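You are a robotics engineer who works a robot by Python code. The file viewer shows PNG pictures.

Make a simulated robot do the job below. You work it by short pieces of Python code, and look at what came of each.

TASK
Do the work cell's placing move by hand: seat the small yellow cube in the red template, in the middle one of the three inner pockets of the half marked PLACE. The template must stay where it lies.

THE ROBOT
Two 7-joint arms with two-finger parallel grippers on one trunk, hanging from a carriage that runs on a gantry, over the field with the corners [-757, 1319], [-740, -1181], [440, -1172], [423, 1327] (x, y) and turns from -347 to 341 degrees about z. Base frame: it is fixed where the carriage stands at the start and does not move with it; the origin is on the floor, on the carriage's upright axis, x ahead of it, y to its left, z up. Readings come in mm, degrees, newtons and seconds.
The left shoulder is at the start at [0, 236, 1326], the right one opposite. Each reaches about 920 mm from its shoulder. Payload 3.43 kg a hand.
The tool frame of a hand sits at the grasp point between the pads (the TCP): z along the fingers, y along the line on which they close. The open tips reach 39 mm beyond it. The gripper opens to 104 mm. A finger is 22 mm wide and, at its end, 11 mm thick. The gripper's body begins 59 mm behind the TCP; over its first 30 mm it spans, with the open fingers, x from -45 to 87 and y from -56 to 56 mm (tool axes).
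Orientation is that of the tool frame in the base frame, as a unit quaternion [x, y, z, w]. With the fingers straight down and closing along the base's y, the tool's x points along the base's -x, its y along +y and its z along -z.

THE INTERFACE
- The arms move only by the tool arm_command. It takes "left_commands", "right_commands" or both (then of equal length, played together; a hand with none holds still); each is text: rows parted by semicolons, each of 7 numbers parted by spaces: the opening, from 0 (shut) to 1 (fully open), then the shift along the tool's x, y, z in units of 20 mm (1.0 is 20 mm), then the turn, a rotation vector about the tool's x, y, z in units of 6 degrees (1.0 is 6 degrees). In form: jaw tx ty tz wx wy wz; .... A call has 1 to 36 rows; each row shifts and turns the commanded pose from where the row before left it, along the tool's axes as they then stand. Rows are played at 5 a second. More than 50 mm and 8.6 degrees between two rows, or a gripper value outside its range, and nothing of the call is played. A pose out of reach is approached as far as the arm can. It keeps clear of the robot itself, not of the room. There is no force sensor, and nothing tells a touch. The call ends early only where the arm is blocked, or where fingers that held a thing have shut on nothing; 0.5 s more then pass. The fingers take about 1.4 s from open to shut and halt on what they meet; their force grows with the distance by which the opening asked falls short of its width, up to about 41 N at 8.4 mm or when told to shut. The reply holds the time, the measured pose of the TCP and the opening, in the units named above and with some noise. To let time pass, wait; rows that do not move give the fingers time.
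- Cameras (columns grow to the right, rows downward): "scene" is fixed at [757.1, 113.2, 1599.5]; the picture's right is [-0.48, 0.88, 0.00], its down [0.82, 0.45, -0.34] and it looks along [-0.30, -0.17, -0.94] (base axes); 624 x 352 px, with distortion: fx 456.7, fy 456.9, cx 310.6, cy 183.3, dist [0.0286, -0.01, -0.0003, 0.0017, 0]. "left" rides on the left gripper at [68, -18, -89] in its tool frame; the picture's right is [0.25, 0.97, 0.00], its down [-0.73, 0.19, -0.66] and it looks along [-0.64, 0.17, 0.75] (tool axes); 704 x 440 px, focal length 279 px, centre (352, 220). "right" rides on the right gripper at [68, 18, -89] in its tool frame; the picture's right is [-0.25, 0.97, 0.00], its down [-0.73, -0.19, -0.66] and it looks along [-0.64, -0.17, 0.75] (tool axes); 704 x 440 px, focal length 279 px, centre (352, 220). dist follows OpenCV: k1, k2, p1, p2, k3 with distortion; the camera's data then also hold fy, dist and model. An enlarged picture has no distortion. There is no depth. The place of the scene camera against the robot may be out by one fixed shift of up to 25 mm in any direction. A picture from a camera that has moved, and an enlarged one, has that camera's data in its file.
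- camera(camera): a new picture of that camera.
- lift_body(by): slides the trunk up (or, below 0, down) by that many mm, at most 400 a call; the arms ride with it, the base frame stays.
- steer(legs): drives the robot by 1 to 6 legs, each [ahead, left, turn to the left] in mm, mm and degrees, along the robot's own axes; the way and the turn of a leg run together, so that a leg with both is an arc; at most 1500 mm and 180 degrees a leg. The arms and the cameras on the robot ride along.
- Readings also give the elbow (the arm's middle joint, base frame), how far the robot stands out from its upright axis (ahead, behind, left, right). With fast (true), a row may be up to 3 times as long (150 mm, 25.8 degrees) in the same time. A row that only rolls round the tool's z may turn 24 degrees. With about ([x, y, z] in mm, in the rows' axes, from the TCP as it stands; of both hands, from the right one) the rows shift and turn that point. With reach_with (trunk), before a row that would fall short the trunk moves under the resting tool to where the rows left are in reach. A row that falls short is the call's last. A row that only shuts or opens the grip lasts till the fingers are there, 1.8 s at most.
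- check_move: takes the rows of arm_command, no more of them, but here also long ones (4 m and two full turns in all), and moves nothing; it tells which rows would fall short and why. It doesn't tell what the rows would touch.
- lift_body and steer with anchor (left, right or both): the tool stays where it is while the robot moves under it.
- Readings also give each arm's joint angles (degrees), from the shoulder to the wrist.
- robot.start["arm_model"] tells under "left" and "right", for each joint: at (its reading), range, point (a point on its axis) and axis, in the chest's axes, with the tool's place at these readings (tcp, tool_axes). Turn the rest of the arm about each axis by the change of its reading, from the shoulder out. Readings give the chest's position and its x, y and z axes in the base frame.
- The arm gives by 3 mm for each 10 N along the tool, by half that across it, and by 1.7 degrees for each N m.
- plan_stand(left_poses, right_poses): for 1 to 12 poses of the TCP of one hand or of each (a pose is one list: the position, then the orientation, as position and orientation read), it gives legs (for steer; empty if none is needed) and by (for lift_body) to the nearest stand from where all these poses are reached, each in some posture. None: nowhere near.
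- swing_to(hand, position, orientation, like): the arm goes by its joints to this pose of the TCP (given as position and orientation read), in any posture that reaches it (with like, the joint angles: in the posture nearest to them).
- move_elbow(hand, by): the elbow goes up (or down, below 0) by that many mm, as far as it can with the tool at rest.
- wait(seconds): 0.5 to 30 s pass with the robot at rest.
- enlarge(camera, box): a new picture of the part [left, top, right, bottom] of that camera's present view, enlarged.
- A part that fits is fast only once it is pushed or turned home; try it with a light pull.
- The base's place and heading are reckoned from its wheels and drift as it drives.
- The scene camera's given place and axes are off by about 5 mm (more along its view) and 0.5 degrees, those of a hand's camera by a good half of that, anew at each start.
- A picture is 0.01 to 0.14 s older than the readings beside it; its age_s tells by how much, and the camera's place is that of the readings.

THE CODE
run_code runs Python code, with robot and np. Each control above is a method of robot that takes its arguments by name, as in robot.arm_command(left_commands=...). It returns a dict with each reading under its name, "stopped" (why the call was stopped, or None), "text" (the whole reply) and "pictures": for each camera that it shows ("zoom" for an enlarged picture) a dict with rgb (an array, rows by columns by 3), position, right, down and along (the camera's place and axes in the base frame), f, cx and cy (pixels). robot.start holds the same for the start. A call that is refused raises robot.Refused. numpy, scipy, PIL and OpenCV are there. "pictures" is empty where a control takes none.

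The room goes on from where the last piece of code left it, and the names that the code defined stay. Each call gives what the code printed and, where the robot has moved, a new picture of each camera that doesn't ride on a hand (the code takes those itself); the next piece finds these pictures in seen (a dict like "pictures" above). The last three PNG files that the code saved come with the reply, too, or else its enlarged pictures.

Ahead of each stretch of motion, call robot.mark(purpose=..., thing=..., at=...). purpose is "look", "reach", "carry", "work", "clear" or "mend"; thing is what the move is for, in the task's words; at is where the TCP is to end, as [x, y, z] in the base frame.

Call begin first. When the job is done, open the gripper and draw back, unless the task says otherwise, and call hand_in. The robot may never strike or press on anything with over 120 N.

Request:
begin()

```text
The code runs in /workdir/runs/start0.
t: 0.0
left_position: [497.3, 254.7, 1039.4]
left_orientation: [0.001, 1.0, 0.001, 0.0]
left_gripper_width: 104.0
left_joint angles: [2.2, -3.1, 61.0, 60.2, 105.8, 163.9, 103.6]
left_elbow: [147.9, 240.8, 1108.0]
right_position: [453.8, -144.8, 1097.6]
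right_orientation: [0.0, 1.0, 0.0, 0.001]
right_gripper_width: 104.3
right_joint angles: [-11.3, -19.2, 94.1, 43.2, 105.8, 163.9, 117.2]
right_elbow: [111.5, -212.2, 1165.4]
trunk travel left (down, up): [-419.0, 221.0]
robot x, y, heading: [0.4, 1.9, -0.1]
stands out: [554.0, 127.0, 321.0, 319.0]
chest position: [-0.3, 0.5, 1325.8]
chest axes: [[1.0, 0.0, 0.0], [0.0, 1.0, 0.0], [0.0, 0.0, 1.0]]
at 0 s; pictures: scene
```

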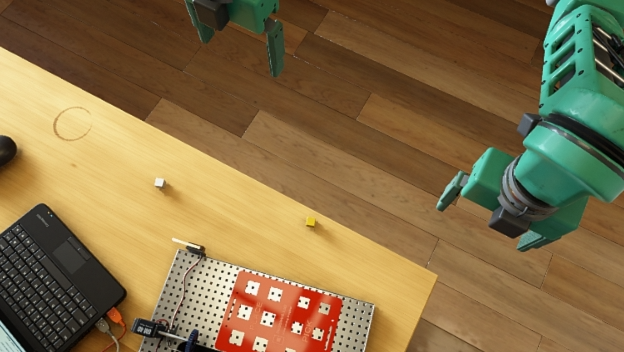

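```python
from PIL import Image
import cv2
print(robot.start.keys())
print(robot.start['text'])
def save(p,name):
    Image.fromarray(np.asarray(p['rgb']).astype(np.uint8)).save(name)
def info(p): return {k:(np.round(v,4).tolist() if k!='rgb' and not isinstance(v,str) else (v.shape if k=='rgb' else v)) for k,v in p.items()}
S0=robot.camera(camera='scene')['pictures']['scene']; print(info(S0))
Z1=robot.enlarge(camera='scene',box=[200,250,380,352])['pictures']['zoom']; save(Z1,'z1.png'); print(info(Z1))
L0=robot.camera(camera='left')['pictures']['left']; save(L0,'l0.png'); print(info(L0))
R0=robot.camera(camera='right')['pictures']['right']; save(R0,'r0.png'); print(info(R0))
```

```text
dict_keys(['stopped', 'text', 't', 'left_position', 'left_orientation', 'left_gripper_width', 'left_joint angles', 'left_elbow', 'right_position', 'right_orientation', 'right_gripper_width', 'right_joint angles', 'right_elbow', 'trunk travel left (down, up)', 'robot x, y, heading', 'stands out', 'chest position', 'chest axes', 'pictures', 'arm_model'])
t: 0.0
left_position: [497.3, 254.7, 1039.4]
left_orientation: [0.001, 1.0, 0.001, 0.0]
left_gripper_width: 104.0
left_joint angles: [2.2, -3.1, 61.0, 60.2, 105.8, 163.9, 103.6]
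left_elbow: [147.9, 240.8, 1108.0]
right_position: [453.8, -144.8, 1097.6]
right_orientation: [0.0, 1.0, 0.0, 0.001]
right_gripper_width: 104.3
right_joint angles: [-11.3, -19.2, 94.1, 43.2, 105.8, 163.9, 117.2]
right_elbow: [111.5, -212.2, 1165.4]
trunk travel left (down, up): [-419.0, 221.0]
robot x, y, heading: [0.4, 1.9, -0.1]
stands out: [554.0, 127.0, 321.0, 319.0]
chest position: [-0.3, 0.5, 1325.8]
chest axes: [[1.0, 0.0, 0.0], [0.0, 1.0, 0.0], [0.0, 0.0, 1.0]]
{'position': [757.1, 113.2, 1599.5], 'right': [-0.4837, 0.8752, 0.0], 'down': [0.8226, 0.4546, -0.3416], 'along': [-0.299, -0.1652, -0.9398], 'f': 456.7, 'cx': 310.6, 'cy': 183.3, 'fy': 456.9, 'dist': [0.0286, -0.01, -0.0003, 0.0017, 0.0], 'model': 'radial', 'age_s': 0.038, 'rgb': (352, 624, 3)}
{'position': [757.1, 113.2, 1599.5], 'right': [-0.4837, 0.8752, 0.0], 'down': [0.8226, 0.4546, -0.3416], 'along': [-0.299, -0.1652, -0.9398], 'f': 1576.7, 'cx': 383.1, 'cy': -230.0, 'age_s': 0.038, 'rgb': (350, 624, 3)}
{'position': [429.0, 237.7, 1129.3], 'right': [-0.2512, 0.9679, -0.001], 'down': [0.7292, 0.1899, 0.6574], 'along': [0.6365, 0.1646, -0.7535], 'f': 279.1, 'cx': 352.0, 'cy': 220.0, 'age_s': 0.026, 'rgb': (440, 704, 3)}
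{'position': [386.3, -126.6, 1184.8], 'right': [0.2543, 0.9672, -0.0021], 'down': [0.7287, -0.1902, 0.6579], 'along': [0.6358, -0.1687, -0.7531], 'f': 279.1, 'cx': 352.0, 'cy': 220.0, 'age_s': 0.022, 'rgb': (440, 704, 3)}
at 0 s; pictures: z1.png, l0.png, r0.png
```

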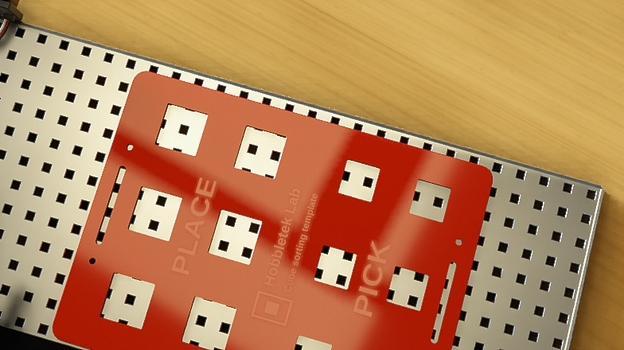

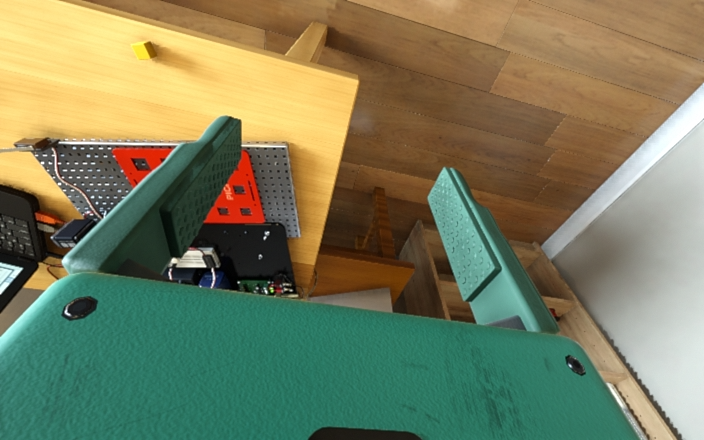

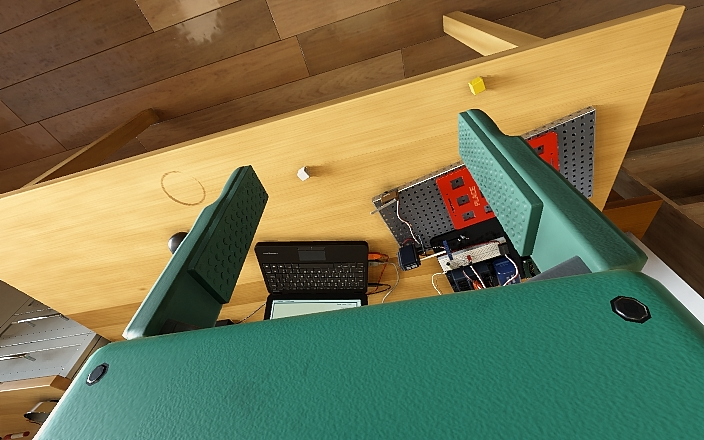

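```python
Zs=robot.enlarge(camera='scene',box=[280,205,342,240])['pictures']['zoom']; save(Zs,'a.png'); print(info(Zs))
Zl=robot.enlarge(camera='left',box=[104,25,184,75])['pictures']['zoom']; save(Zl,'b.png'); print(info(Zl))
Zr=robot.enlarge(camera='right',box=[437,60,517,110])['pictures']['zoom']; save(Zr,'c.png'); print(info(Zr))
```

```text
{'position': [757.1, 113.2, 1599.5], 'right': [-0.4837, 0.8752, 0.0], 'down': [0.8226, 0.4546, -0.3416], 'along': [-0.299, -0.1652, -0.9398], 'f': 4569.4, 'cx': 308.2, 'cy': -216.7, 'age_s': 0.038, 'rgb': (350, 624, 3)}
{'position': [429.0, 237.7, 1129.3], 'right': [-0.2512, 0.9679, -0.001], 'down': [0.7292, 0.1899, 0.6574], 'along': [0.6365, 0.1646, -0.7535], 'f': 2456.0, 'cx': 2182.4, 'cy': 1716.0, 'age_s': 0.026, 'rgb': (440, 704, 3)}
{'position': [386.3, -126.6, 1184.8], 'right': [0.2543, 0.9672, -0.0021], 'down': [0.7287, -0.1902, 0.6579], 'along': [0.6358, -0.1687, -0.7531], 'f': 2456.0, 'cx': -748.0, 'cy': 1408.0, 'age_s': 0.022, 'rgb': (440, 704, 3)}
at 0 s; pictures: a.png, b.png, c.png
```

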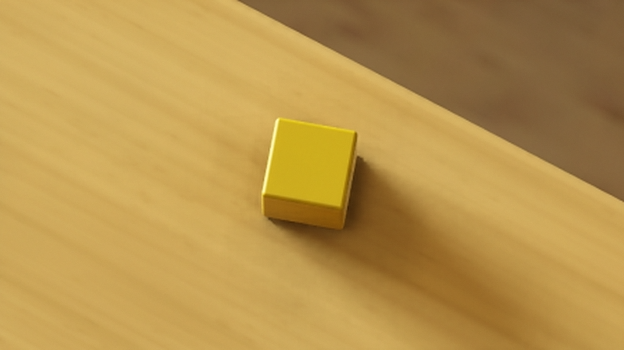

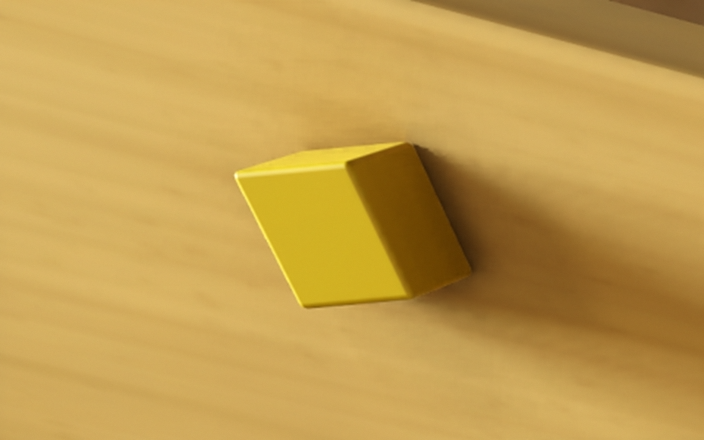

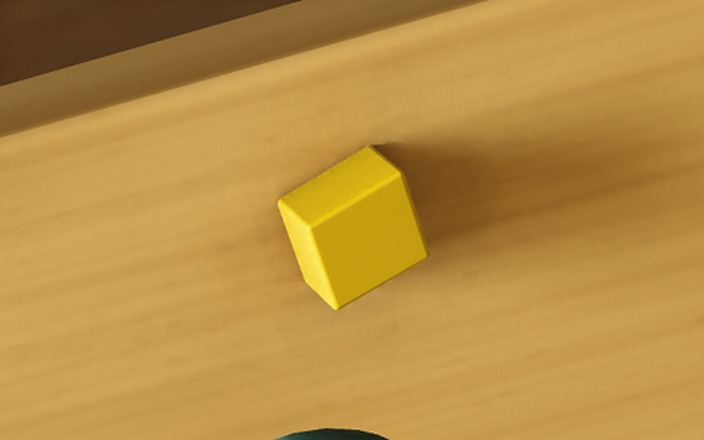

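```python
Tl=robot.enlarge(camera='left',box=[20,120,320,310])['pictures']['zoom']; save(Tl,'a2.png'); print(info(Tl))
Tr=robot.enlarge(camera='right',box=[360,140,600,300])['pictures']['zoom']; save(Tr,'b2.png'); print(info(Tr))
Ts=robot.enlarge(camera='scene',box=[110,230,326,352])['pictures']['zoom']; save(Ts,'c2.png'); print(info(Ts))
```

```text
{'position': [429.0, 237.7, 1129.3], 'right': [-0.2512, 0.9679, -0.001], 'down': [0.7292, 0.1899, 0.6574], 'along': [0.6365, 0.1646, -0.7535], 'f': 646.3, 'cx': 773.5, 'cy': 231.6, 'age_s': 0.026, 'rgb': (440, 704, 3)}
{'position': [386.3, -126.6, 1184.8], 'right': [0.2543, 0.9672, -0.0021], 'down': [0.7287, -0.1902, 0.6579], 'along': [0.6358, -0.1687, -0.7531], 'f': 767.5, 'cx': 0.0, 'cy': 220.0, 'age_s': 0.022, 'rgb': (440, 704, 3)}
{'position': [757.1, 113.2, 1599.5], 'right': [-0.4837, 0.8752, 0.0], 'down': [0.8226, 0.4546, -0.3416], 'along': [-0.299, -0.1652, -0.9398], 'f': 1316.3, 'cx': 578.0, 'cy': -134.2, 'age_s': 0.038, 'rgb': (350, 624, 3)}
at 0 s; pictures: a2.png, b2.png, c2.png
```

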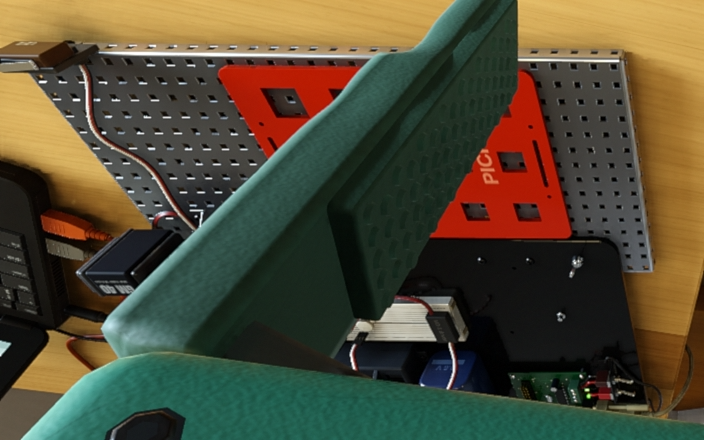

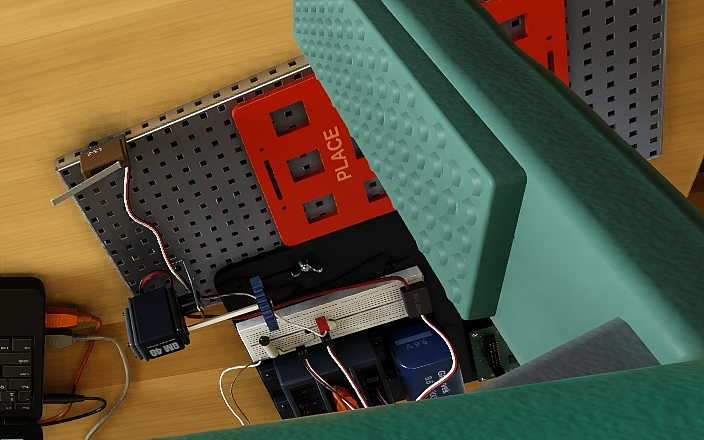

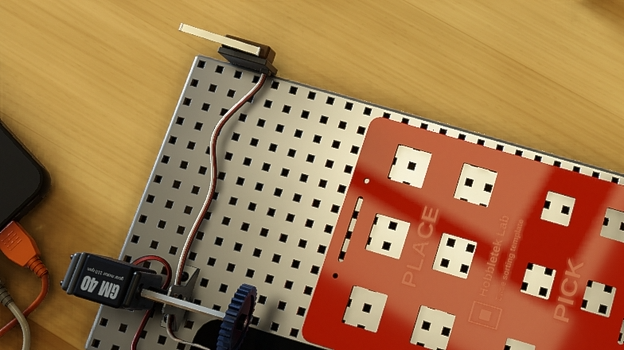

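```python
from scipy.spatial.transform import Rotation as Rot
from scipy.optimize import least_squares
np.set_printoptions(precision=2,suppress=True)
def ray(p,uv):
    u,v=uv
    if 'dist' in p and p['dist'] is not None:
        K=np.array([[p['f'],0,p['cx']],[0,p.get('fy',p['f']),p['cy']],[0,0,1]])
        x,y=cv2.undistortPoints(np.array([[[u,v]]],float),K,np.array(p['dist'],float))[0,0]
    else: x,y=(u-p['cx'])/p['f'],(v-p['cy'])/p['f']
    d=np.array(p['right'])*x+np.array(p['down'])*y+np.array(p['along'])
    return np.array(p['position'],float),d/np.linalg.norm(d)
def proj(p,X):
    d=np.atleast_2d(X)-np.array(p['position'])
    z=d@np.array(p['along'])
    return np.c_[d@np.array(p['right'])/z*p['f']+p['cx'],d@np.array(p['down'])/z*p['f']+p['cy']]
def tri(obs):
    A=np.zeros((3,3));b=np.zeros(3);rs=[ray(p,uv) for p,uv in obs]
    for o,d in rs:
        M=np.eye(3)-np.outer(d,d);A+=M;b+=M@o
    X=np.linalg.solve(A,b)
    return X,np.array([np.linalg.norm(np.cross(X-o,d)) for o,d in rs])
def onz(p,uv,z):
    o,d=ray(p,uv);return o+d*(z-o[2])/d[2]
cs=[(277,118),(358,131),(345,207),(262,194)]
cl=[(235,175),(347,163),(410,298),(303,308)]
cr=[(311,227),(402,174),(428,256),(336,309)]
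for a,b,c in zip(cs,cl,cr):
    print(tri([(Zl,b),(Zr,c)]),tri([(Zs,a),(Zl,b),(Zr,c)]))
print('pocket outer near', tri([(Tl,(285,102)),(Tr,(289,118))]), tri([(Tl,(285,102)),(Tr,(289,118)),(Z1,(183,129))]))
print('plate corner', tri([(L0,(288,143)),(R0,(596,107))]), tri([(L0,(288,143)),(R0,(596,107)),(Z1,(603,187))]))
print('table corner', tri([(L0,(359,79)),(R0,(685,7))]), tri([(L0,(359,79)),(R0,(685,7)),(S0,(438,276))]))
```

```text
(array([546.4 ,   8.8 , 758.81]), array([2.7, 2.7])) (array([548.8 ,   2.57, 755.97]), array([10.18,  3.72,  8.13]))
(array([541.7 ,  22.83, 758.45]), array([2.44, 2.44])) (array([543.76,  16.96, 756.07]), array([9.75, 3.78, 7.52]))
(array([556.06,  27.57, 758.4 ]), array([2.74, 2.74])) (array([558.15,  21.84, 756.09]), array([9.58, 3.88, 7.53]))
(array([561.01,  13.34, 758.1 ]), array([2.76, 2.76])) (array([563.35,   7.22, 755.49]), array([10.08,  3.87,  7.98]))
pocket outer near (array([710.49, -14.49, 759.17]), array([2.46, 2.46])) (array([713.84, -20.37, 756.61]), array([3.53, 7.48, 9.55]))
plate corner (array([626.59, 193.48, 751.76]), array([1.35, 1.35])) (array([629.8 , 187.88, 748.9 ]), array([ 5.12,  7.47, 11.77]))
table corner (array([521.6 , 270.83, 742.72]), array([0.62, 0.62])) (array([524.23, 266.61, 740.2 ]), array([ 4.62,  5.85, 10.03]))
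at 0 s; pictures: none, as the robot has not moved
```

```python
Ps=robot.enlarge(camera='scene',box=[218,278,322,337])['pictures']['zoom']; save(Ps,'a3.png')
Pr=robot.enlarge(camera='right',box=[425,165,535,235])['pictures']['zoom']; save(Pr,'b3.png')
Pl=robot.enlarge(camera='left',box=[100,135,180,185])['pictures']['zoom']; save(Pl,'c3.png')
```

```text
at 0 s; pictures: a3.png, b3.png, c3.png
```

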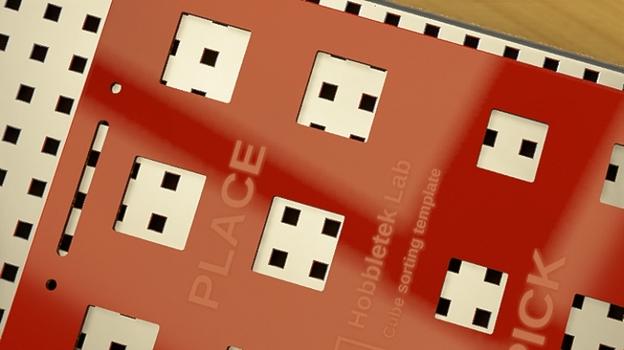

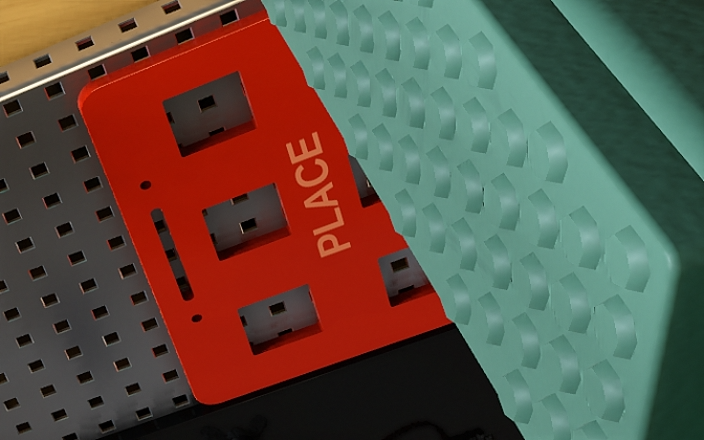

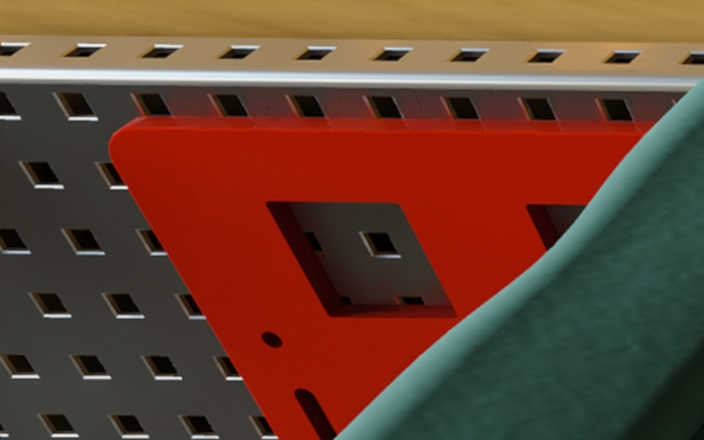

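```python
obs=[]
for a,b,c in zip(cs,cl,cr): obs.append([(0,Zs,a),(1,Zl,b),(2,Zr,c)])
for a,c,b in zip([(182,12),(252,29),(231,103),(160,85)],[(163,100),(239,70),(256,127),(182,157)],[(265,201),(400,203),(457,317),(329,317)]):
    obs.append([(0,Ps,a),(1,Pl,b),(2,Pr,c)])
obs.append([(0,Ps,(116,88)),(2,Pr,(146,185)),(1,Pl,(272,339))])
for a,c in zip([(136,155),(207,174),(185,251),(113,231)],[(202,209),(274,182),(290,235),(218,262)]): obs.append([(0,Ps,a),(2,Pr,c)])
obs.append([(0,Ps,(318,50)),(1,Pl,(526,204))])
obs.append([(1,Tl,(626,52)),(2,R0,(596,109)),(0,Z1,(602,188))])
obs.append([(1,L0,(359,79)),(2,R0,(685,7)),(0,S0,(438,276))])
obs.append([(1,Zl,(410,142)),(2,Zr,(371,145))])
obs.append([(1,Zl,(472,272)),(0,Zs,(343,229))])
obs.append([(2,Tr,(168,347)),(0,Ts,(95,288))]) # motor
obs.append([(2,Tr,(263,303)),(0,Ts,(236,318))]) # gear
def adj(p,x):
    q=dict(p);R=Rot.from_rotvec(np.radians(x[3:])).as_matrix()
    q['position']=np.array(p['position'])+x[:3]
    for k in('right','down','along'): q[k]=R@np.array(p[k])
    return q
X0=np.array([tri([(p,uv) for _,p,uv in o])[0] for o in obs])
def res(x):
    c=x[:18].reshape(3,6);X=x[18:].reshape(-1,3);r=[]
    for o,P in zip(obs,X):
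        for i,p,uv in o:
            oo,d=ray(adj(p,c[i]),uv);e=(P-oo)/np.linalg.norm(P-oo)
            r+=list(np.cross(e,d)*p['f']/1.5)
    r+=list(c[0]/np.array([14,14,14,.35,.35,.35]))+list(c[1]/np.array([2,2,2,.25,.25,.25]))+list(c[2]/np.array([2,2,2,.25,.25,.25]))
    return np.array(r)
s=least_squares(res,np.r_[np.zeros(18),X0.ravel()]);C=s.x[:18].reshape(3,6);X=s.x[18:].reshape(-1,3)
print(s.cost);print(C);print(X)
zt=X[4:14,2].mean()
PK=np.array([onz(adj(Ps,C[0]),uv,zt) for uv in [(274,195),(346,214),(324,293),(251,273)]]);print(PK,PK.mean(0))
def yawsz(P):
    e=[P[1]-P[0],P[2]-P[3],P[3]-P[0],P[2]-P[1]]
    return [round(np.degrees(np.arctan2(v[1],v[0]))-(90 if i<2 else 0),1) for i,v in enumerate(e)],[round(np.linalg.norm(v),1) for v in e]
print(yawsz(PK),yawsz(X[:4]),X[:4].mean(0))
for d in (2,3,4,5,6): print(d,proj(adj(Pl,C[1]),X[7]-[0,0,d]))
print(robot.start['arm_model'])
```

```text
20.86720888164679
[[-1.77 12.28 -4.15  0.12  0.26 -0.08]
 [-1.59  0.09 -0.26  0.06  0.   -0.22]
 [ 1.63 -0.34  0.35 -0.07 -0.16  0.07]]
[[ 546.8     8.11  758.24]
 [ 541.86   22.43  758.2 ]
 [ 556.18   27.25  758.32]
 [ 561.27   12.7   757.84]
 [ 702.48  -27.99  760.37]
 [ 697.21   -6.58  760.39]
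 [ 718.66   -1.61  760.35]
 [ 724.16  -22.89  760.42]
 [ 731.41  -33.63  760.61]
 [ 745.03  -17.82  760.82]
 [ 739.68    3.23  761.09]
 [ 761.66    8.63  760.64]
 [ 767.01  -12.79  760.69]
 [ 692.6    13.68  759.87]
 [ 629.26  191.76  745.16]
 [ 523.06  271.83  738.62]
 [ 541.63   22.45  743.19]
 [ 556.29   27.37  742.82]
 [ 856.3  -123.06  817.17]
 [ 832.74  -48.47  808.61]]
[[735.2   23.72 760.52]
 [729.6   45.09 760.52]
 [751.92  50.72 760.52]
 [757.41  29.16 760.52]] [743.53  37.17 760.52]
([np.float64(14.7), np.float64(14.3), np.float64(13.8), np.float64(14.1)], [np.float64(22.1), np.float64(22.2), np.float64(22.9), np.float64(23.0)]) ([np.float64(19.0), np.float64(19.3), np.float64(17.6), np.float64(18.6)], [np.float64(15.2), np.float64(15.4), np.float64(15.2), np.float64(15.1)]) [551.52  17.62 758.15]
2 [[337.1  311.47]]
3 [[340.42 308.46]]
4 [[343.73 305.45]]
5 [[347.02 302.46]]
6 [[350.31 299.47]]
{'left': {'at': [2.24, -3.14, 60.97, 60.19, 105.82, 163.86, 103.56], 'range': [[-107.0, 107.0], [-66.0, 124.0], [-26.0, 95.0], [2.0, 147.0], [-164.0, 164.0], [-164.0, 164.0], [-172.0, 172.0]], 'point': [[0.0, 235.9, 102.8], [0.0, 235.9, 0.0], [-8.8, 235.6, -161.4], [147.9, 241.7, -215.8], [271.8, 246.5, -192.3], [497.7, 255.3, -72.0], [497.7, 255.3, -142.0]], 'axis': [[0.0, 0.0, 1.0], [0.039, -0.9992, 0.0], [0.039, -0.9992, 0.0], [0.039, -0.9992, 0.0], [-0.8821, -0.0344, -0.4698], [-0.8415, 0.2034, 0.5005], [0.0004, 0.0, 1.0]], 'slides': [False, False, False, False, False, False, False], 'tcp': [497.6, 255.3, -286.5], 'tool_axes': [[-1.0, 0.0005, 0.0004], [0.0005, 1.0, 0.0], [-0.0004, 0.0, -1.0]]}, 'right': {'at': [-11.35, -19.19, 94.08, 43.17, 105.82, 163.86, 117.17], 'range': [[-107.0, 107.0], [-66.0, 124.0], [-26.0, 95.0], [2.0, 147.0], [-164.0, 164.0], [-164.0, 164.0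], [-172.0, 172.0]], 'point': [[0.0, -235.9, 102.8], [0.0, -235.9, 0.0], [-52.1, -246.4, -152.7], [110.5, -213.7, -158.6], [232.1, -189.3, -135.0], [453.7, -144.9, -14.6], [453.7, -144.9, -84.6]], 'axis': [[0.0, 0.0, -1.0], [0.1967, -0.9805, 0.0], [0.1967, -0.9805, 0.0], [0.1967, -0.9805, 0.0], [0.8652, 0.1736, 0.4704], [0.7706, 0.3953, -0.4999], [0.0003, 0.0, -1.0]], 'slides': [False, False, False, False, False, False, False], 'tcp': [453.7, -144.9, -229.1], 'tool_axes': [[-1.0, 0.0001, -0.0003], [0.0001, 1.0, -0.0001], [0.0003, 0.0, -1.0]]}}
at 0 s; pictures: none, as the robot has not moved
```

```python
def Rd(yaw): return Rot.from_euler('z',yaw,degrees=True)*Rot.from_quat([0,1,0,0])
cube=np.array([551.5,17.6,758.1]);pk=np.array([743.5,37.2,760.5])
poses=[[*cube[:2],860,*Rd(18.6).as_quat()],[*cube[:2],788,*Rd(18.6).as_quat()],[*pk[:2],850,*Rd(14.2).as_quat()],[*pk[:2],799,*Rd(14.2).as_quat()]]
poses=[[float(v) for v in p] for p in poses]
print(robot.plan_stand(right_poses=poses))
print(robot.plan_stand(left_poses=poses))
F1=robot.enlarge(camera='right',box=[420,95,580,265])['pictures']['zoom']; save(F1,'a4.png')
F2=robot.enlarge(camera='right',box=[150,150,310,320])['pictures']['zoom']; save(F2,'b4.png')
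F3=robot.enlarge(camera='scene',box=[160,0,320,90])['pictures']['zoom']; save(F3,'c4.png')
```

```text
{'stopped': None, 'text': 'legs: [[300.0, 150.0, 0.0]]\nby: 0.0', 'legs': [[300.0, 150.0, 0.0]], 'by': 0.0, 'pictures': {}}
{'stopped': None, 'text': 'legs: [[300.0, -75.0, 0.0]]\nby: 0.0', 'legs': [[300.0, -75.0, 0.0]], 'by': 0.0, 'pictures': {}}
at 0 s; pictures: scene, a4.png, b4.png, c4.png
```

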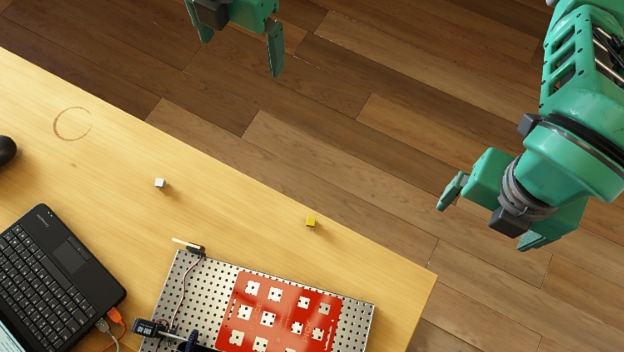

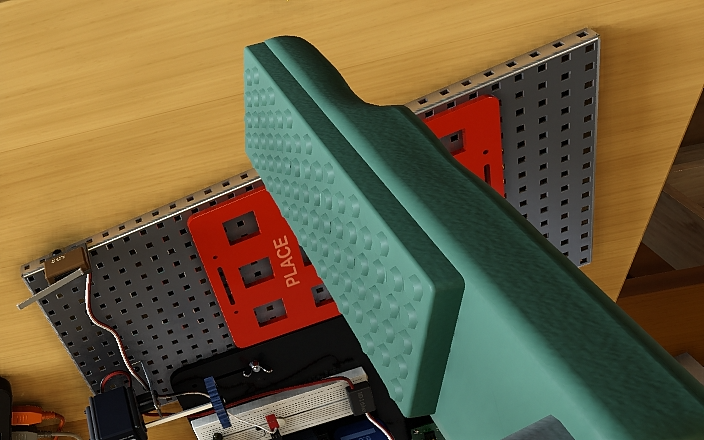

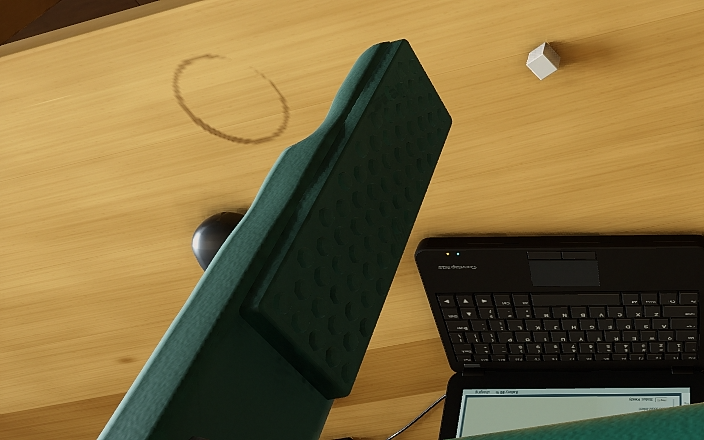

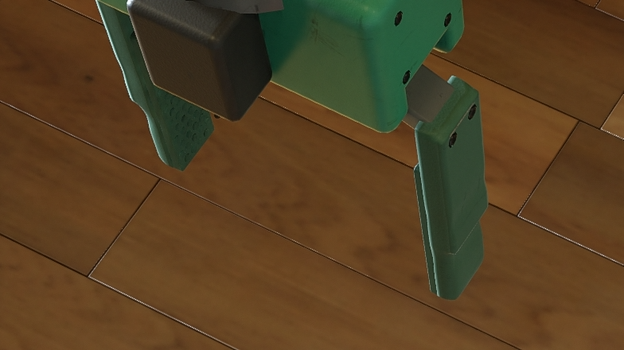

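```python
st=robot.start
def pose(r,h='right'): return np.array(r[h+'_position']),Rot.from_quat(r[h+'_orientation'])
def toolray(p,uv,r,h='right'):
    P,R=pose(r,h);o,d=ray(p,uv);return R.inv().apply(o-P),R.inv().apply(d)
for p,y,uvs in((F1,52,[(245,45),(245,150),(440,287),(408,418)]),(F2,-52,[(407,39),(453,120),(257,312),(348,395)])):
    for uv in uvs:
        o,d=toolray(p,uv,st);print(o,o+d*(y-o[1])/d[1])
M=st['arm_model']['right']
def fk(q,M=M):
    R=np.eye(3);t=np.zeros(3);pts=[]
    for i in range(7):
        a=np.array(M['axis'][i]);p=np.array(M['point'][i]);pts.append(R@p+t)
        Ri=Rot.from_rotvec(a/np.linalg.norm(a)*np.radians(q[i]-M['at'][i])).as_matrix()
        t=R@(p-Ri@p)+t;R=R@Ri
    return R@np.array(M['tcp'])+t,R@np.array(M['tool_axes']).T,pts
lo,hi=np.array(M['range']).T
def ik(P,Rr,chest,q0=None):
    q0=np.clip(np.array(M['at'] if q0 is None else q0),lo+.01,hi-.01)
    def f(q):
        p,R,_=fk(q);return np.r_[p+chest-P,300*(Rot.from_matrix(R)*Rr.inv()).as_rotvec(),0.01*(q-q0)]
    s=least_squares(f,q0,bounds=(lo,hi));return s.x,np.linalg.norm(s.fun[:6])
for ch in([0,0,1326],[0,0,1126],[0,0,1026],[100,0,1126],[150,0,1126],[200,0,1126],[200,0,1226],[300,0,1326],[300,150,1326],[250,100,1226]):
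    print(ch)
    for p in poses: print('   ',*ik(np.array(p[:3]),Rot.from_quat(p[3:]),np.array(ch)))
```

```text
[ 67.33  18.2  -87.33] [11.88 52.   36.91]
[ 67.33  18.2  -87.33] [-8.87 52.   37.76]
[ 67.33  18.2  -87.33] [ 12.64  52.   -30.79]
[ 67.33  18.2  -87.33] [ -8.47  52.   -29.91]
[ 67.33  18.2  -87.33] [  9.07 -52.    41.63]
[ 67.33  18.2  -87.33] [-11.9  -52.    41.71]
[ 67.33  18.2  -87.33] [  9.37 -52.   -28.25]
[ 67.33  18.2  -87.33] [-11.96 -52.   -27.27]
[0, 0, 1326]
    [-24.69  27.31  33.45  25.57 147.21 104.37 153.28] 0.007087018072866176
    [-24.69  37.79  16.37  21.21 153.51  89.81 159.58] 0.01435613972729112
    [-20.17  70.57 -13.07  18.77 158.2   77.31 164.16] 107.32680057664032
    [-20.17  67.02 -13.07  18.77 160.19  71.54 166.14] 123.13184624047317
[0, 0, 1126]
    [-24.69  26.72  52.45  29.73 126.08 139.95 132.16] 0.004105927456259658
    [-24.69  23.82  47.94  29.91 134.85 127.1  140.93] 0.004510506697252317
    [-20.17  85.23 -13.06  18.77 149.24  99.92 155.2 ] 72.17874032928185
    [-20.17  81.42 -13.06  18.78 151.67  94.3  157.63] 77.05083221318286
[0, 0, 1026]
    [-24.69  35.4   57.81  23.19 111.34 157.89 117.42] 0.004118264936785101
    [-24.69  28.62  53.88  28.88 122.18 145.06 128.26] 0.00404052069733394
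    [-20.17  92.73 -13.06  18.77 144.29 110.34 150.25] 70.73538219843616
    [-20.17  88.91 -13.06  18.77 146.84 105.14 152.8 ] 70.13402399282869
[100, 0, 1126]
    [-29.32  -1.97  74.45  42.18 115.76 152.87 126.46] 0.0015981332291225892
    [-29.32  -4.71  67.39  44.98 127.81 137.58 138.51] 0.0023024789224943168
    [-23.    73.24   2.18  18.69 141.65 115.41 150.44] 0.039705473626206175
    [-23.    80.52 -12.63  18.75 147.12 104.55 155.9 ] 1.6106132640143445
[150, 0, 1126]
    [-32.27 -15.34  82.26  49.4  111.56 157.64 125.22] 0.00122336787252869
    [-32.27 -16.91  72.55  54.04 124.92 141.51 138.58] 0.0023433896505571255
    [-24.71  43.95  34.97  24.23 133.27 129.57 143.78] 0.007789043739175272
    [-24.71  42.58  31.55  23.79 138.44 121.15 148.94] 0.008564032507041828
[200, 0, 1126]
    [-35.8  -28.17  87.7   57.98 107.82 161.74 125.01] 0.0014485692250410878
    [-35.8  -27.62  74.72  64.28 122.18 145.06 139.37] 0.0027946447289161113
    [-26.68  26.7   50.88  30.49 127.26 138.34 139.73] 0.004289283223383346
    [-26.68  24.61  47.86  30.42 133.56 129.13 146.03] 0.004571203188511186
[200, 0, 1226]
    [-35.8  -28.04  72.27  63.79 127.31 138.28 144.5 ] 0.003026692009735456
    [-35.8  -28.06  67.41  59.43 137.65 122.5  154.84] 0.003311237865495076
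    [-26.68  24.1   43.96  29.41 138.84 120.45 151.31] 0.0050716528018543835
    [-26.68  25.38  38.42  27.56 143.75 111.41 156.22] 0.006007169444385936
[300, 0, 1326]
    [-45.22 -44.62  65.3   75.25 140.16 118.13 166.77] 0.004588056021035232
    [-45.22 -35.49  49.31  75.23 145.39 108.14 172.  ] 0.009692845501704923
    [-31.62  -2.4   54.28  39.32 143.86 111.19 161.27] 0.003395534568204799
    [-31.62   1.    48.08  35.45 148.34 101.91 165.75] 0.003970763708424855
[300, 150, 1326]
    [-22.37 -62.19  61.94  93.8  142.09 114.58 145.85] 0.005256536241026546
    [-22.36 -59.93  61.68  81.43 149.17 100.09 152.92] 0.004988126937448068
    [-15.51 -20.41  64.03  49.23 142.63 113.57 143.93] 0.002831214896674339
    [-15.51 -17.38  58.9   44.75 147.25 104.28 148.55] 0.003054772591833895
[250, 100, 1226]
    [-26.98 -49.54  70.9   88.14 125.19 141.15 133.56] 0.004092193435019314
    [-26.98 -49.91  67.38  81.8  137.2  123.25 145.57] 0.004352738197337266
    [-19.33  -4.02  64.18  42.78 133.51 129.2  138.63] 0.002465443791289251
    [-19.33  -3.69  59.72  40.89 139.32 119.61 144.44] 0.002805373527814366
at 0 s; pictures: none, as the robot has not moved
```

```python
def rows_for(P0,R0_,path,jaws):
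    out=[];P,R=np.array(P0,float),R0_
    for (Pn,Rn),j in zip(path,jaws):
        t=R.inv().apply(Pn-P)/20;w=np.degrees((R.inv()*Rn).as_rotvec())/6
        out.append(' '.join(f'{v:.4f}' for v in [j,*t,*w]));P,R=Pn,Rn
    return '; '.join(out)
def bez(pts,s):
    pts=[np.array(p,float) for p in pts]
    while len(pts)>1: pts=[a*(1-s)+b*s for a,b in zip(pts[:-1],pts[1:])]
    return pts[0]
def plan(P0,Ra,P1,Rb,n,j0,j1,via=()):
    ss=[(1-np.cos(np.pi*(i+1)/n))/2 for i in range(n)]
    rv=(Ra.inv()*Rb).as_rotvec()
    path=[(bez([P0,*via,P1],s),Ra*Rot.from_rotvec(rv*s)) for s in ss]
    return rows_for(P0,Ra,path,[j0+(j1-j0)*min(1,(i+1)/max(1,n-3)) for i in range(n)])
P0,Ra=pose(st)
hov=np.array([551.5,17.6,835.])
rows=plan(P0,Ra,hov,Rd(18.6),16,1,0.4,via=[[545,8,990]])
c=robot.check_move(right_commands=rows);print(c['text'])
```

```text
every row is in reach
at 0 s; pictures: scene
```

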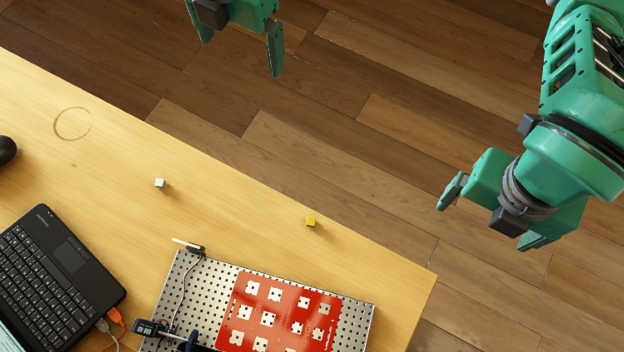

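```python
robot.mark(purpose='reach',thing='small yellow cube',at=[551.5,17.6,788.5])
r1=robot.arm_command(right_commands=rows);print(r1['text'])
c1=robot.camera(camera='right');R1=c1['pictures']['right'];save(R1,'r1.png');print(c1['text'])
L1=robot.enlarge(camera='left',box=[40,0,240,125])['pictures']['zoom'];save(L1,'l1.png')
u=proj(R1,cube-[0,0,7])[0];print(u)
e1=robot.enlarge(camera='right',box=[int(u[0]-96),int(u[1]-40),int(u[0]+96),int(u[1]+80)]);E1=e1['pictures']['zoom'];save(E1,'e1.png')
```

```text
t: 3.9
left_position: [497.5, 254.8, 1039.5]
left_orientation: [0.001, 1.0, 0.001, 0.0]
left_gripper_width: 104.0
left_joint angles: [2.2, -3.1, 61.0, 60.2, 105.8, 163.9, 103.5]
left_elbow: [147.9, 240.8, 1108.0]
right_position: [552.1, 17.2, 834.4]
right_orientation: [-0.163, 0.987, 0.0, 0.002]
right_gripper_width: 41.2
right_joint angles: [-24.7, 29.8, 26.4, 27.6, 148.9, 100.7, 154.9]
right_elbow: [215.7, -136.4, 1129.4]
right joints allow a turn about the tool's z of: [20.0, -330.0]
trunk travel left (down, up): [-419.0, 221.0]
robot x, y, heading: [0.4, 1.9, -0.1]
stands out: [599.0, 96.0, 321.0, 330.0]
chest position: [-0.2, 0.5, 1325.7]
chest axes: [[1.0, 0.0, 0.0001], [0.0, 1.0, 0.0], [-0.0001, 0.0, 1.0]]
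taken
[352.89 125.91]
at 4 s; pictures: scene, r1.png, l1.png, e1.png
```

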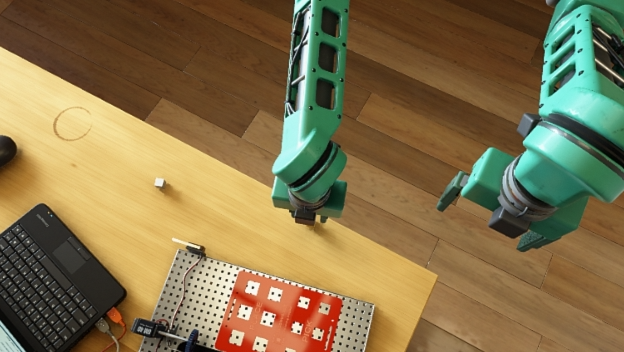

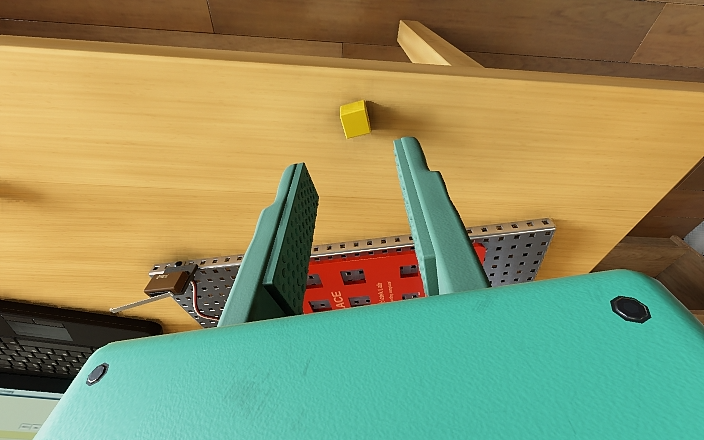

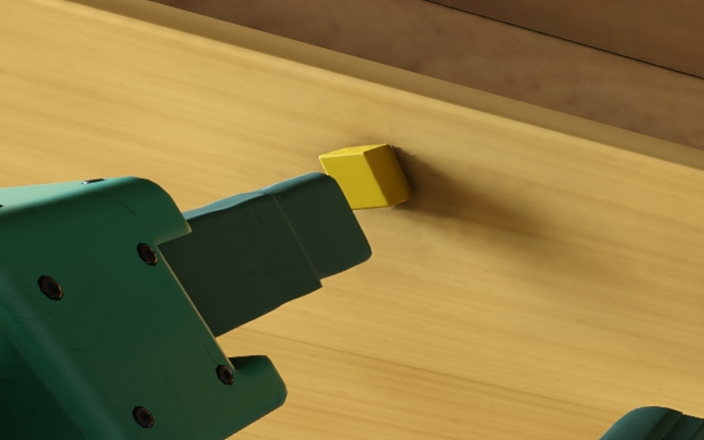

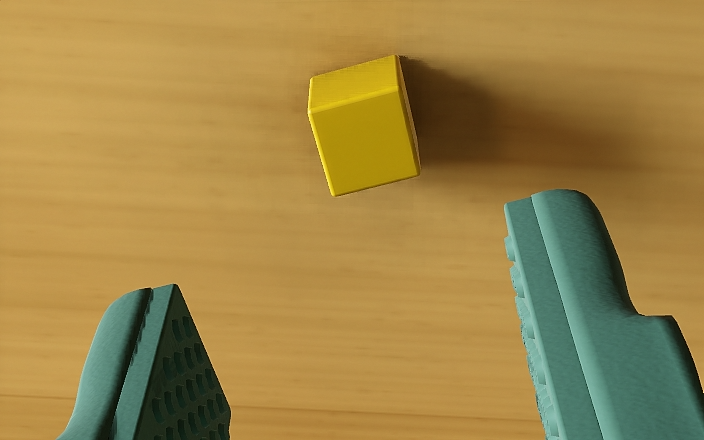

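```python
E1c=robot.enlarge(camera='right',box=[307,88,403,148])['pictures']['zoom'];save(E1c,'e1c.png')
E1f=robot.enlarge(camera='right',box=[200,125,520,325])['pictures']['zoom'];save(E1f,'e1f.png')
E1t=robot.enlarge(camera='right',box=[296,240,424,320])['pictures']['zoom'];save(E1t,'e1t.png')
for p in (R1,E1,E1c,E1f,E1t): print(info(p))
print(c1.keys())
P,R=pose(r1);print(R.inv().apply(np.array(R1['position'])-P),[R.inv().apply(R1[k]).round(4).tolist() for k in('right','down','along')])
P,R=pose(st);print(R.inv().apply(np.array(R0['position'])-P),[R.inv().apply(R0[k]).round(4).tolist() for k in('right','down','along')])
print(r1['right_orientation'],r1['pictures'].keys())
```

```text
{'position': [480.4, 11.8, 922.7], 'right': [-0.0701, 0.9975, 0.0014], 'down': [0.7506, 0.0518, 0.6587], 'along': [0.657, 0.0473, -0.7524], 'f': 279.1, 'cx': 352.0, 'cy': 220.0, 'age_s': 0.02, 'rgb': (440, 704, 3)}
{'position': [480.4, 11.8, 922.7], 'right': [-0.0701, 0.9975, 0.0014], 'down': [0.7506, 0.0518, 0.6587], 'along': [0.657, 0.0473, -0.7524], 'f': 1023.3, 'cx': 352.0, 'cy': 495.0, 'age_s': 0.02, 'rgb': (440, 704, 3)}
{'position': [480.4, 11.8, 922.7], 'right': [-0.0701, 0.9975, 0.0014], 'down': [0.7506, 0.0518, 0.6587], 'along': [0.657, 0.0473, -0.7524], 'f': 2046.6, 'cx': 330.0, 'cy': 968.0, 'age_s': 0.02, 'rgb': (440, 704, 3)}
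{'position': [480.4, 11.8, 922.7], 'right': [-0.0701, 0.9975, 0.0014], 'down': [0.7506, 0.0518, 0.6587], 'along': [0.657, 0.0473, -0.7524], 'f': 614.0, 'cx': 334.4, 'cy': 209.0, 'age_s': 0.02, 'rgb': (440, 704, 3)}
{'position': [480.4, 11.8, 922.7], 'right': [-0.0701, 0.9975, 0.0014], 'down': [0.7506, 0.0518, 0.6587], 'along': [0.657, 0.0473, -0.7524], 'f': 1535.0, 'cx': 308.0, 'cy': -110.0, 'age_s': 0.02, 'rgb': (440, 704, 3)}
dict_keys(['stopped', 'text', 'taken', 'pictures'])
[ 69.28  17.88 -88.59] [[-0.2543, 0.9671, -0.001], [-0.73, -0.1927, -0.6557], [-0.6343, -0.166, 0.755]]
[ 67.33  18.2  -87.33] [[-0.2543, 0.9672, 0.0026], [-0.73, -0.1902, -0.6564], [-0.6343, -0.1687, 0.7544]]
[-0.163, 0.987, 0.0, 0.002] dict_keys([])
at 4 s; pictures: e1c.png, e1f.png, e1t.png
```

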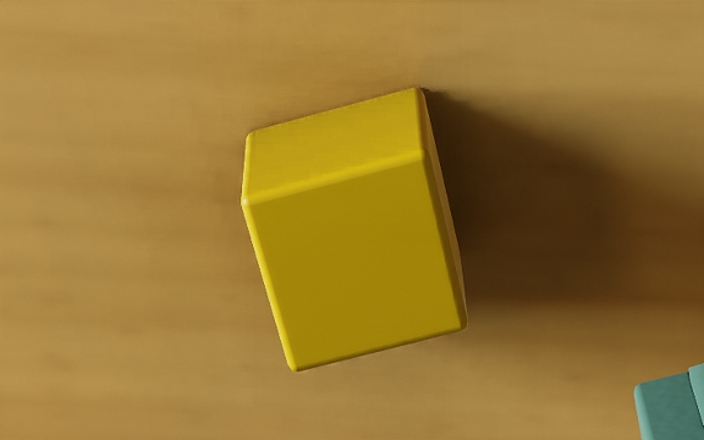

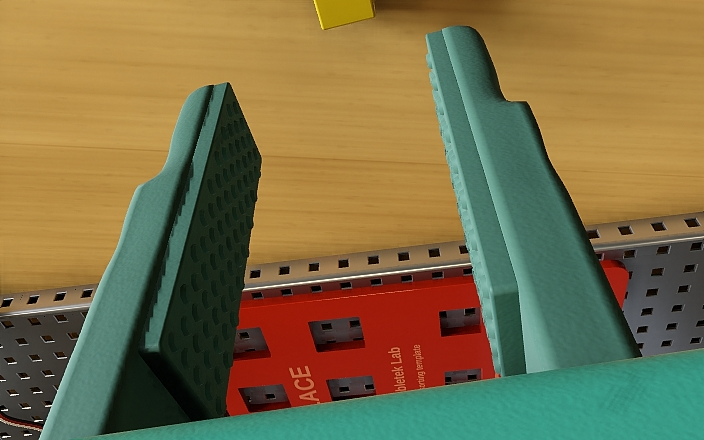

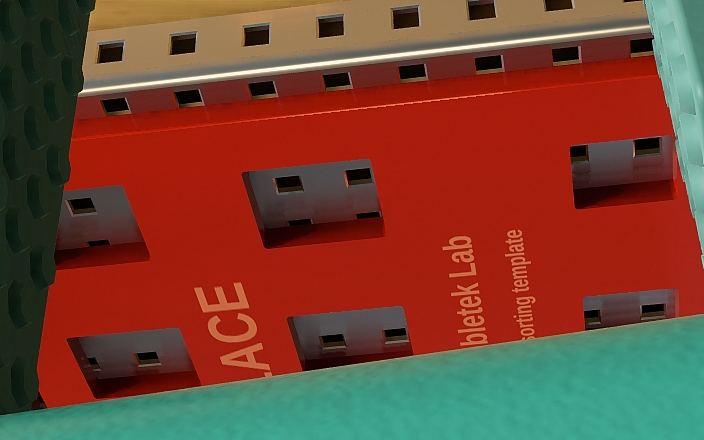

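```python
Rm=Rot.from_matrix(np.array([[-0.2543,0.9671,0],[-0.73,-0.192,-0.656],[-0.6343,-0.1668,0.755]]).T);tm=np.array([68.2,17.9,-88.7])
def camR(p): return Rot.from_matrix(np.array([p['right'],p['down'],p['along']]).T)
def tool_of(p):
    Rt=camR(p)*Rm.inv();return np.array(p['position'])-Rt.apply(tm),Rt
def pix(p,o,Rc,X):
    d=Rc.inv().apply(np.asarray(X,float)-o);return np.array([d[0]/d[2]*p['f']+p['cx'],d[1]/d[2]*p['f']+p['cy']])
print(tool_of(R0)[0],st['right_position'],tool_of(R1)[0],r1['right_position'])
rv=lambda v:Rot.from_rotvec(np.radians(v))
SG=[(-1,-1),(-1,1),(1,1),(1,-1)]
# observations: (view, picture, uv, key)
O=[]
for i in range(4): O+=[('s',Zs,cs[i],('c',i,1)),('l0',Zl,cl[i],('c',i,1)),('r0',Zr,cr[i],('c',i,1)),('r1',E1c,[(242,203),(425,154),(465,328),(292,372)][i],('c',i,1))]
O+=[('l0',Zl,(410,142),('c',1,0)),('r0',Zr,(371,145),('c',1,0)),('l0',Zl,(472,272),('c',2,0)),('s',Zs,(343,229),('c',2,0)),('s',Zs,(262,215),('c',3,0)),('r0',Zr,(278,202),('c',0,0)),('r1',E1c,(247,132),('c',0,0)),('r1',E1c,(420,87),('c',1,0))]
def addp(v,p,col,row,uvs):
    for i,uv in enumerate(uvs):
        if uv: O.append((v,p,uv,('p',col,row,i)))
addp('s',Ps,-1,-1,[(182,12),(252,29),(231,103),(160,85)]);addp('r0',Pr,-1,-1,[(163,100),(239,70),(256,127),(182,157)]);addp('l0',Pl,-1,-1,[(265,201),(400,203),(457,317),(329,317)])
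addp('s',Ps,-1,0,[(136,155),(207,174),(185,251),(113,231)]);addp('r0',Pr,-1,0,[(202,209),(274,182),(290,235),(218,262)])
addp('r0',Pr,-1,1,[(238,308),(308,283),(322,331),(252,356)])
addp('s',Ps,0,-1,[(318,50),(388,69),(367,143),(296,124)]);addp('l0',Pl,0,-1,[(526,204)])
addp('s',Ps,0,0,[(274,195),(346,214),(324,293),(251,273)])
addp('r1',E1t,0,-1,[(241,172),(370,158),(385,236),(265,249)]);addp('r1',E1t,0,0,[(286,317),(402,305)]);addp('r1',E1t,-1,0,[(66,338),(181,327),(202,386),(93,398)]);addp('r1',E1t,-1,-1,[None,(123,184),(150,260)])
FO=[(F1,(245,45),1,1,0,104.2),(F1,(245,150),-1,1,0,104.2),(F1,(440,287),1,1,1,104.2),(F1,(408,418),-1,1,1,104.2),(F2,(407,39),1,-1,0,104.2),(F2,(453,120),-1,-1,0,104.2),(F2,(257,312),1,-1,1,104.2),(F2,(348,395),-1,-1,1,104.2),
(E1,(176,283),1,-1,0,41.4),(E1,(231,408),-1,-1,0,41.4),(E1,(504,204),1,1,0,41.4),(E1f,(160,349),1,-1,1,41.4),(E1f,(492,294),1,1,1,41.4)]
RV={'r0':R0,'r1':R1}
def unpack(x):
    d={'m':x[:6],'s':x[6:12],'l0':x[12:18],'cube':x[18:23],'tp':x[23:30],'f':x[30:34]}
    for i,k in enumerate(RV): d[k]=x[34+6*i:40+6*i]
    return d
def toolv(d,v):
    P,Rt=tool_of(RV[v]);return P+d[v][:3],rv(d[v][3:])*Rt
def camv(d,v,p):
    if v in RV:
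        P,Rt=toolv(d,v);return P+Rt.apply(tm+d['m'][:3]),Rt*rv(d['m'][3:])*Rm
    return np.array(p['position'])+d[v][:3],rv(d[v][3:])*camR(p)
def pt(d,k):
    if k[0]=='c':
        x,y,z,yaw,a=d['cube'];return np.array([x,y,z])+rv([0,0,yaw]).apply([SG[k[1]][0]*a/2,SG[k[1]][1]*a/2,a*k[2]])
    x,y,z,yaw,a,px,py=d['tp'];return np.array([x,y,z])+rv([0,0,yaw]).apply([k[2]*px+SG[k[3]][0]*a/2,k[1]*py+SG[k[3]][1]*a/2,0])
def resf(d):
    r=[];hx,zt_,zb,dy=d['f']
    for p,uv,sx,sy,b,w in FO: r+=list((pix(p,tm+d['m'][:3],rv(d['m'][3:])*Rm,[sx*hx,sy*(w/2+dy),zb if b else zt_])-uv)/(4 if b else 2))
    return r+[(zt_-38.8)/.4,dy/.7]
def res2(x):
    d=unpack(x);r=[]
    for v,p,uv,k in O: r+=list((pix(p,*camv(d,v,p),pt(d,k))-uv)/2)
    r+=resf(d)
    r+=list(d['m']/[2.5,2.5,2.5,.3,.3,.3])+list(d['l0']/[2.5,2.5,2.5,.3,.3,.3])+list(d['s']/[14,14,14,.4,.4,.4])
    for k in RV: r+=list(d[k]/[.6,.6,.6,.12,.12,.12])
    return np.array(r)
x0=np.r_[np.zeros(18),551.5,17.6,743,18.6,15,743.5,37.2,760.5,14.2,22,44,42,10.5,39,-29,0,np.zeros(12)]
s=least_squares(res2,x0);D=unpack(s.x);sd=unpack(np.sqrt(np.diag(np.linalg.inv(s.jac.T@s.jac))))
print(s.cost,len(s.fun))
for k in D: print(k,D[k],'+-',sd[k])
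P,Rt=toolv(D,'r1');print(P,Rt.inv().apply(D['cube'][:3]-P))
print(np.round(resf(D),1))
```

```text
[ 454.68 -144.73 1096.29] [453.8, -144.8, 1097.6] [551.06  16.93 834.26] [552.1, 17.2, 834.4]
485.1270324598395 196
m [ 3.94  1.47 -2.72  0.02  0.08  0.68] +- [0.5  0.37 0.91 0.11 0.14 0.13]
s [-7.25 11.05  0.07  0.14  0.23 -0.59] +- [5.25 5.21 3.26 0.35 0.34 0.16]
l0 [-5.4   0.86  0.7   0.1   0.19 -0.64] +- [1.37 1.7  1.72 0.22 0.19 0.18]
cube [544.69  18.03 743.85  18.19  15.27] +- [0.88 0.6  1.66 0.3  0.1 ]
tp [737.46  35.71 759.87  12.8   22.17  44.08  43.08] +- [1.39 0.82 1.49 0.19 0.13 0.24 0.22]
f [ 10.12  38.89 -31.54   2.51] +- [0.15 0.39 0.68 0.25]
r0 [-0.36  0.07 -0.23 -0.    0.11  0.14] +- [0.55 0.56 0.58 0.1  0.1  0.09]
r1 [ 0.69 -0.14  0.19 -0.01 -0.1   0.01] +- [0.54 0.54 0.58 0.11 0.11 0.09]
[551.74  16.79 834.45] [ 6.79  3.48 90.57]
[  0.8   9.6   2.    5.5  -1.2   6.6   1.1   3.5  -1.   10.4  -1.8   7.2
   1.    5.9  -1.1   4.9   1.6  -5.5  -1.4 -11.2  -0.2  -7.4   2.6 -10.7
  -2.3 -11.7   0.2   3.6]
at 4 s; pictures: none, as the robot has not moved
```

```python
def tray(p,uv,m=np.zeros(6)):
    d=(rv(m[3:])*Rm).apply([(uv[0]-p['cx'])/p['f'],(uv[1]-p['cy'])/p['f'],1]);return tm+m[:3],d/np.linalg.norm(d)
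for p,uv,sx,sy,b,w in FO:
    o,d=tray(p,uv);print(sx,sy,b,w,'on y',o+d*(sy*w/2-o[1])/d[1],'on x',o+d*(sx*10.5-o[0])/d[0])
def res3(x):
    d=unpack(x);r=[]
    for v,p,uv,k in O: r+=list((pix(p,*camv(d,v,p),pt(d,k))-uv)/2)
    r+=list(d['f']-x0[30:34])
    r+=list(d['m']/[2.5,2.5,2.5,.3,.3,.3])+list(d['l0']/[2.5,2.5,2.5,.3,.3,.3])+list(d['s']/[14,14,14,.4,.4,.4])
    for k in RV: r+=list(d[k]/[.6,.6,.6,.12,.12,.12])
    return np.array(r)
s=least_squares(res3,x0);D=unpack(s.x);sd=unpack(np.sqrt(np.diag(np.linalg.inv(s.jac.T@s.jac))))
print(s.cost,len(s.fun))
for k in D: print(k,D[k],'+-',sd[k])
for o,r in zip(O,s.fun[:2*len(O)].reshape(-1,2)):
    if np.abs(r).max()>1.2: print(o[0],o[2],o[3],r)
print(info(F1),info(F2))
```

```text
1 1 0 104.2 on y [12.62 52.1  35.76] on x [10.5 53.4 40.5]
-1 1 0 104.2 on y [-8.19 52.1  36.62] on x [-10.5   53.13  40.41]
1 1 1 104.2 on y [ 13.09  52.1  -31.81] on x [ 10.5   53.71 -29.13]
-1 1 1 104.2 on y [ -8.18  52.1  -30.92] on x [-10.5   53.14 -29.17]
1 -1 0 104.2 on y [  9.83 -52.1   40.7 ] on x [ 10.5  -51.29  39.21]
-1 -1 0 104.2 on y [-11.18 -52.1   40.78] on x [-10.5  -51.5   39.68]
1 -1 1 104.2 on y [ 10.28 -52.1  -29.46] on x [ 10.5  -51.84 -29.68]
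-1 -1 1 104.2 on y [-11.03 -52.1  -28.48] on x [-10.5  -51.63 -28.89]
1 -1 0 41.4 on y [ 10.39 -20.7   28.5 ] on x [ 10.5  -20.63  28.29]
-1 -1 0 41.4 on y [-10.82 -20.7   29.45] on x [-10.5  -20.54  28.97]
1 1 0 41.4 on y [26.85 20.7  -4.89] on x [10.5  21.81 28.24]
1 -1 1 41.4 on y [ 10.25 -20.7  -40.55] on x [ 10.5  -20.53 -40.76]
1 1 1 41.4 on y [ 27.33  20.7  -54.81] on x [ 10.5   21.85 -40.84]
22.20113500814919 172
m [-1.14 -2.19  0.07  0.04 -0.13 -0.08] +- [1.84 1.97 2.01 0.15 0.16 0.19]
s [-2.02 13.13  0.13  0.13  0.15  0.03] +- [5.57 5.47 3.79 0.35 0.34 0.2 ]
l0 [-2.25  0.89  0.06  0.14  0.12 -0.16] +- [1.83 1.94 2.01 0.23 0.21 0.21]
cube [551.31  17.26 739.49  18.82  15.39] +- [2.06 1.97 2.51 0.33 0.1 ]
tp [744.83  37.32 756.76  13.45  22.3   44.41  43.33] +- [2.51 2.15 2.41 0.23 0.14 0.26 0.24]
f [ 10.5  39.  -29.   -0. ] +- [1. 1. 1. 1.]
r0 [-0.06  0.11 -0.05  0.03  0.04  0.07] +- [0.56 0.57 0.59 0.11 0.11 0.09]
r1 [ 0.19 -0.18  0.04 -0.   -0.06 -0.06] +- [0.56 0.56 0.59 0.11 0.11 0.09]
r0 (311, 227) ('c', 0, 1) [-1.53  0.53]
s (346, 214) ('p', 0, 0, 1) [-0.1   1.21]
r1 (181, 327) ('p', -1, 0, 1) [-1.53 -0.19]
{'position': [386.3, -126.6, 1184.8], 'right': [0.2543, 0.9672, -0.0021], 'down': [0.7287, -0.1902, 0.6579], 'along': [0.6358, -0.1687, -0.7531], 'f': 722.3, 'cx': -31.1, 'cy': 323.5, 'age_s': 0.022, 'rgb': (440, 704, 3)} {'position': [386.3, -126.6, 1184.8], 'right': [0.2543, 0.9672, -0.0021], 'down': [0.7287, -0.1902, 0.6579], 'along': [0.6358, -0.1687, -0.7531], 'f': 722.3, 'cx': 667.8, 'cy': 181.2, 'age_s': 0.022, 'rgb': (440, 704, 3)}
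at 4 s; pictures: none, as the robot has not moved
```

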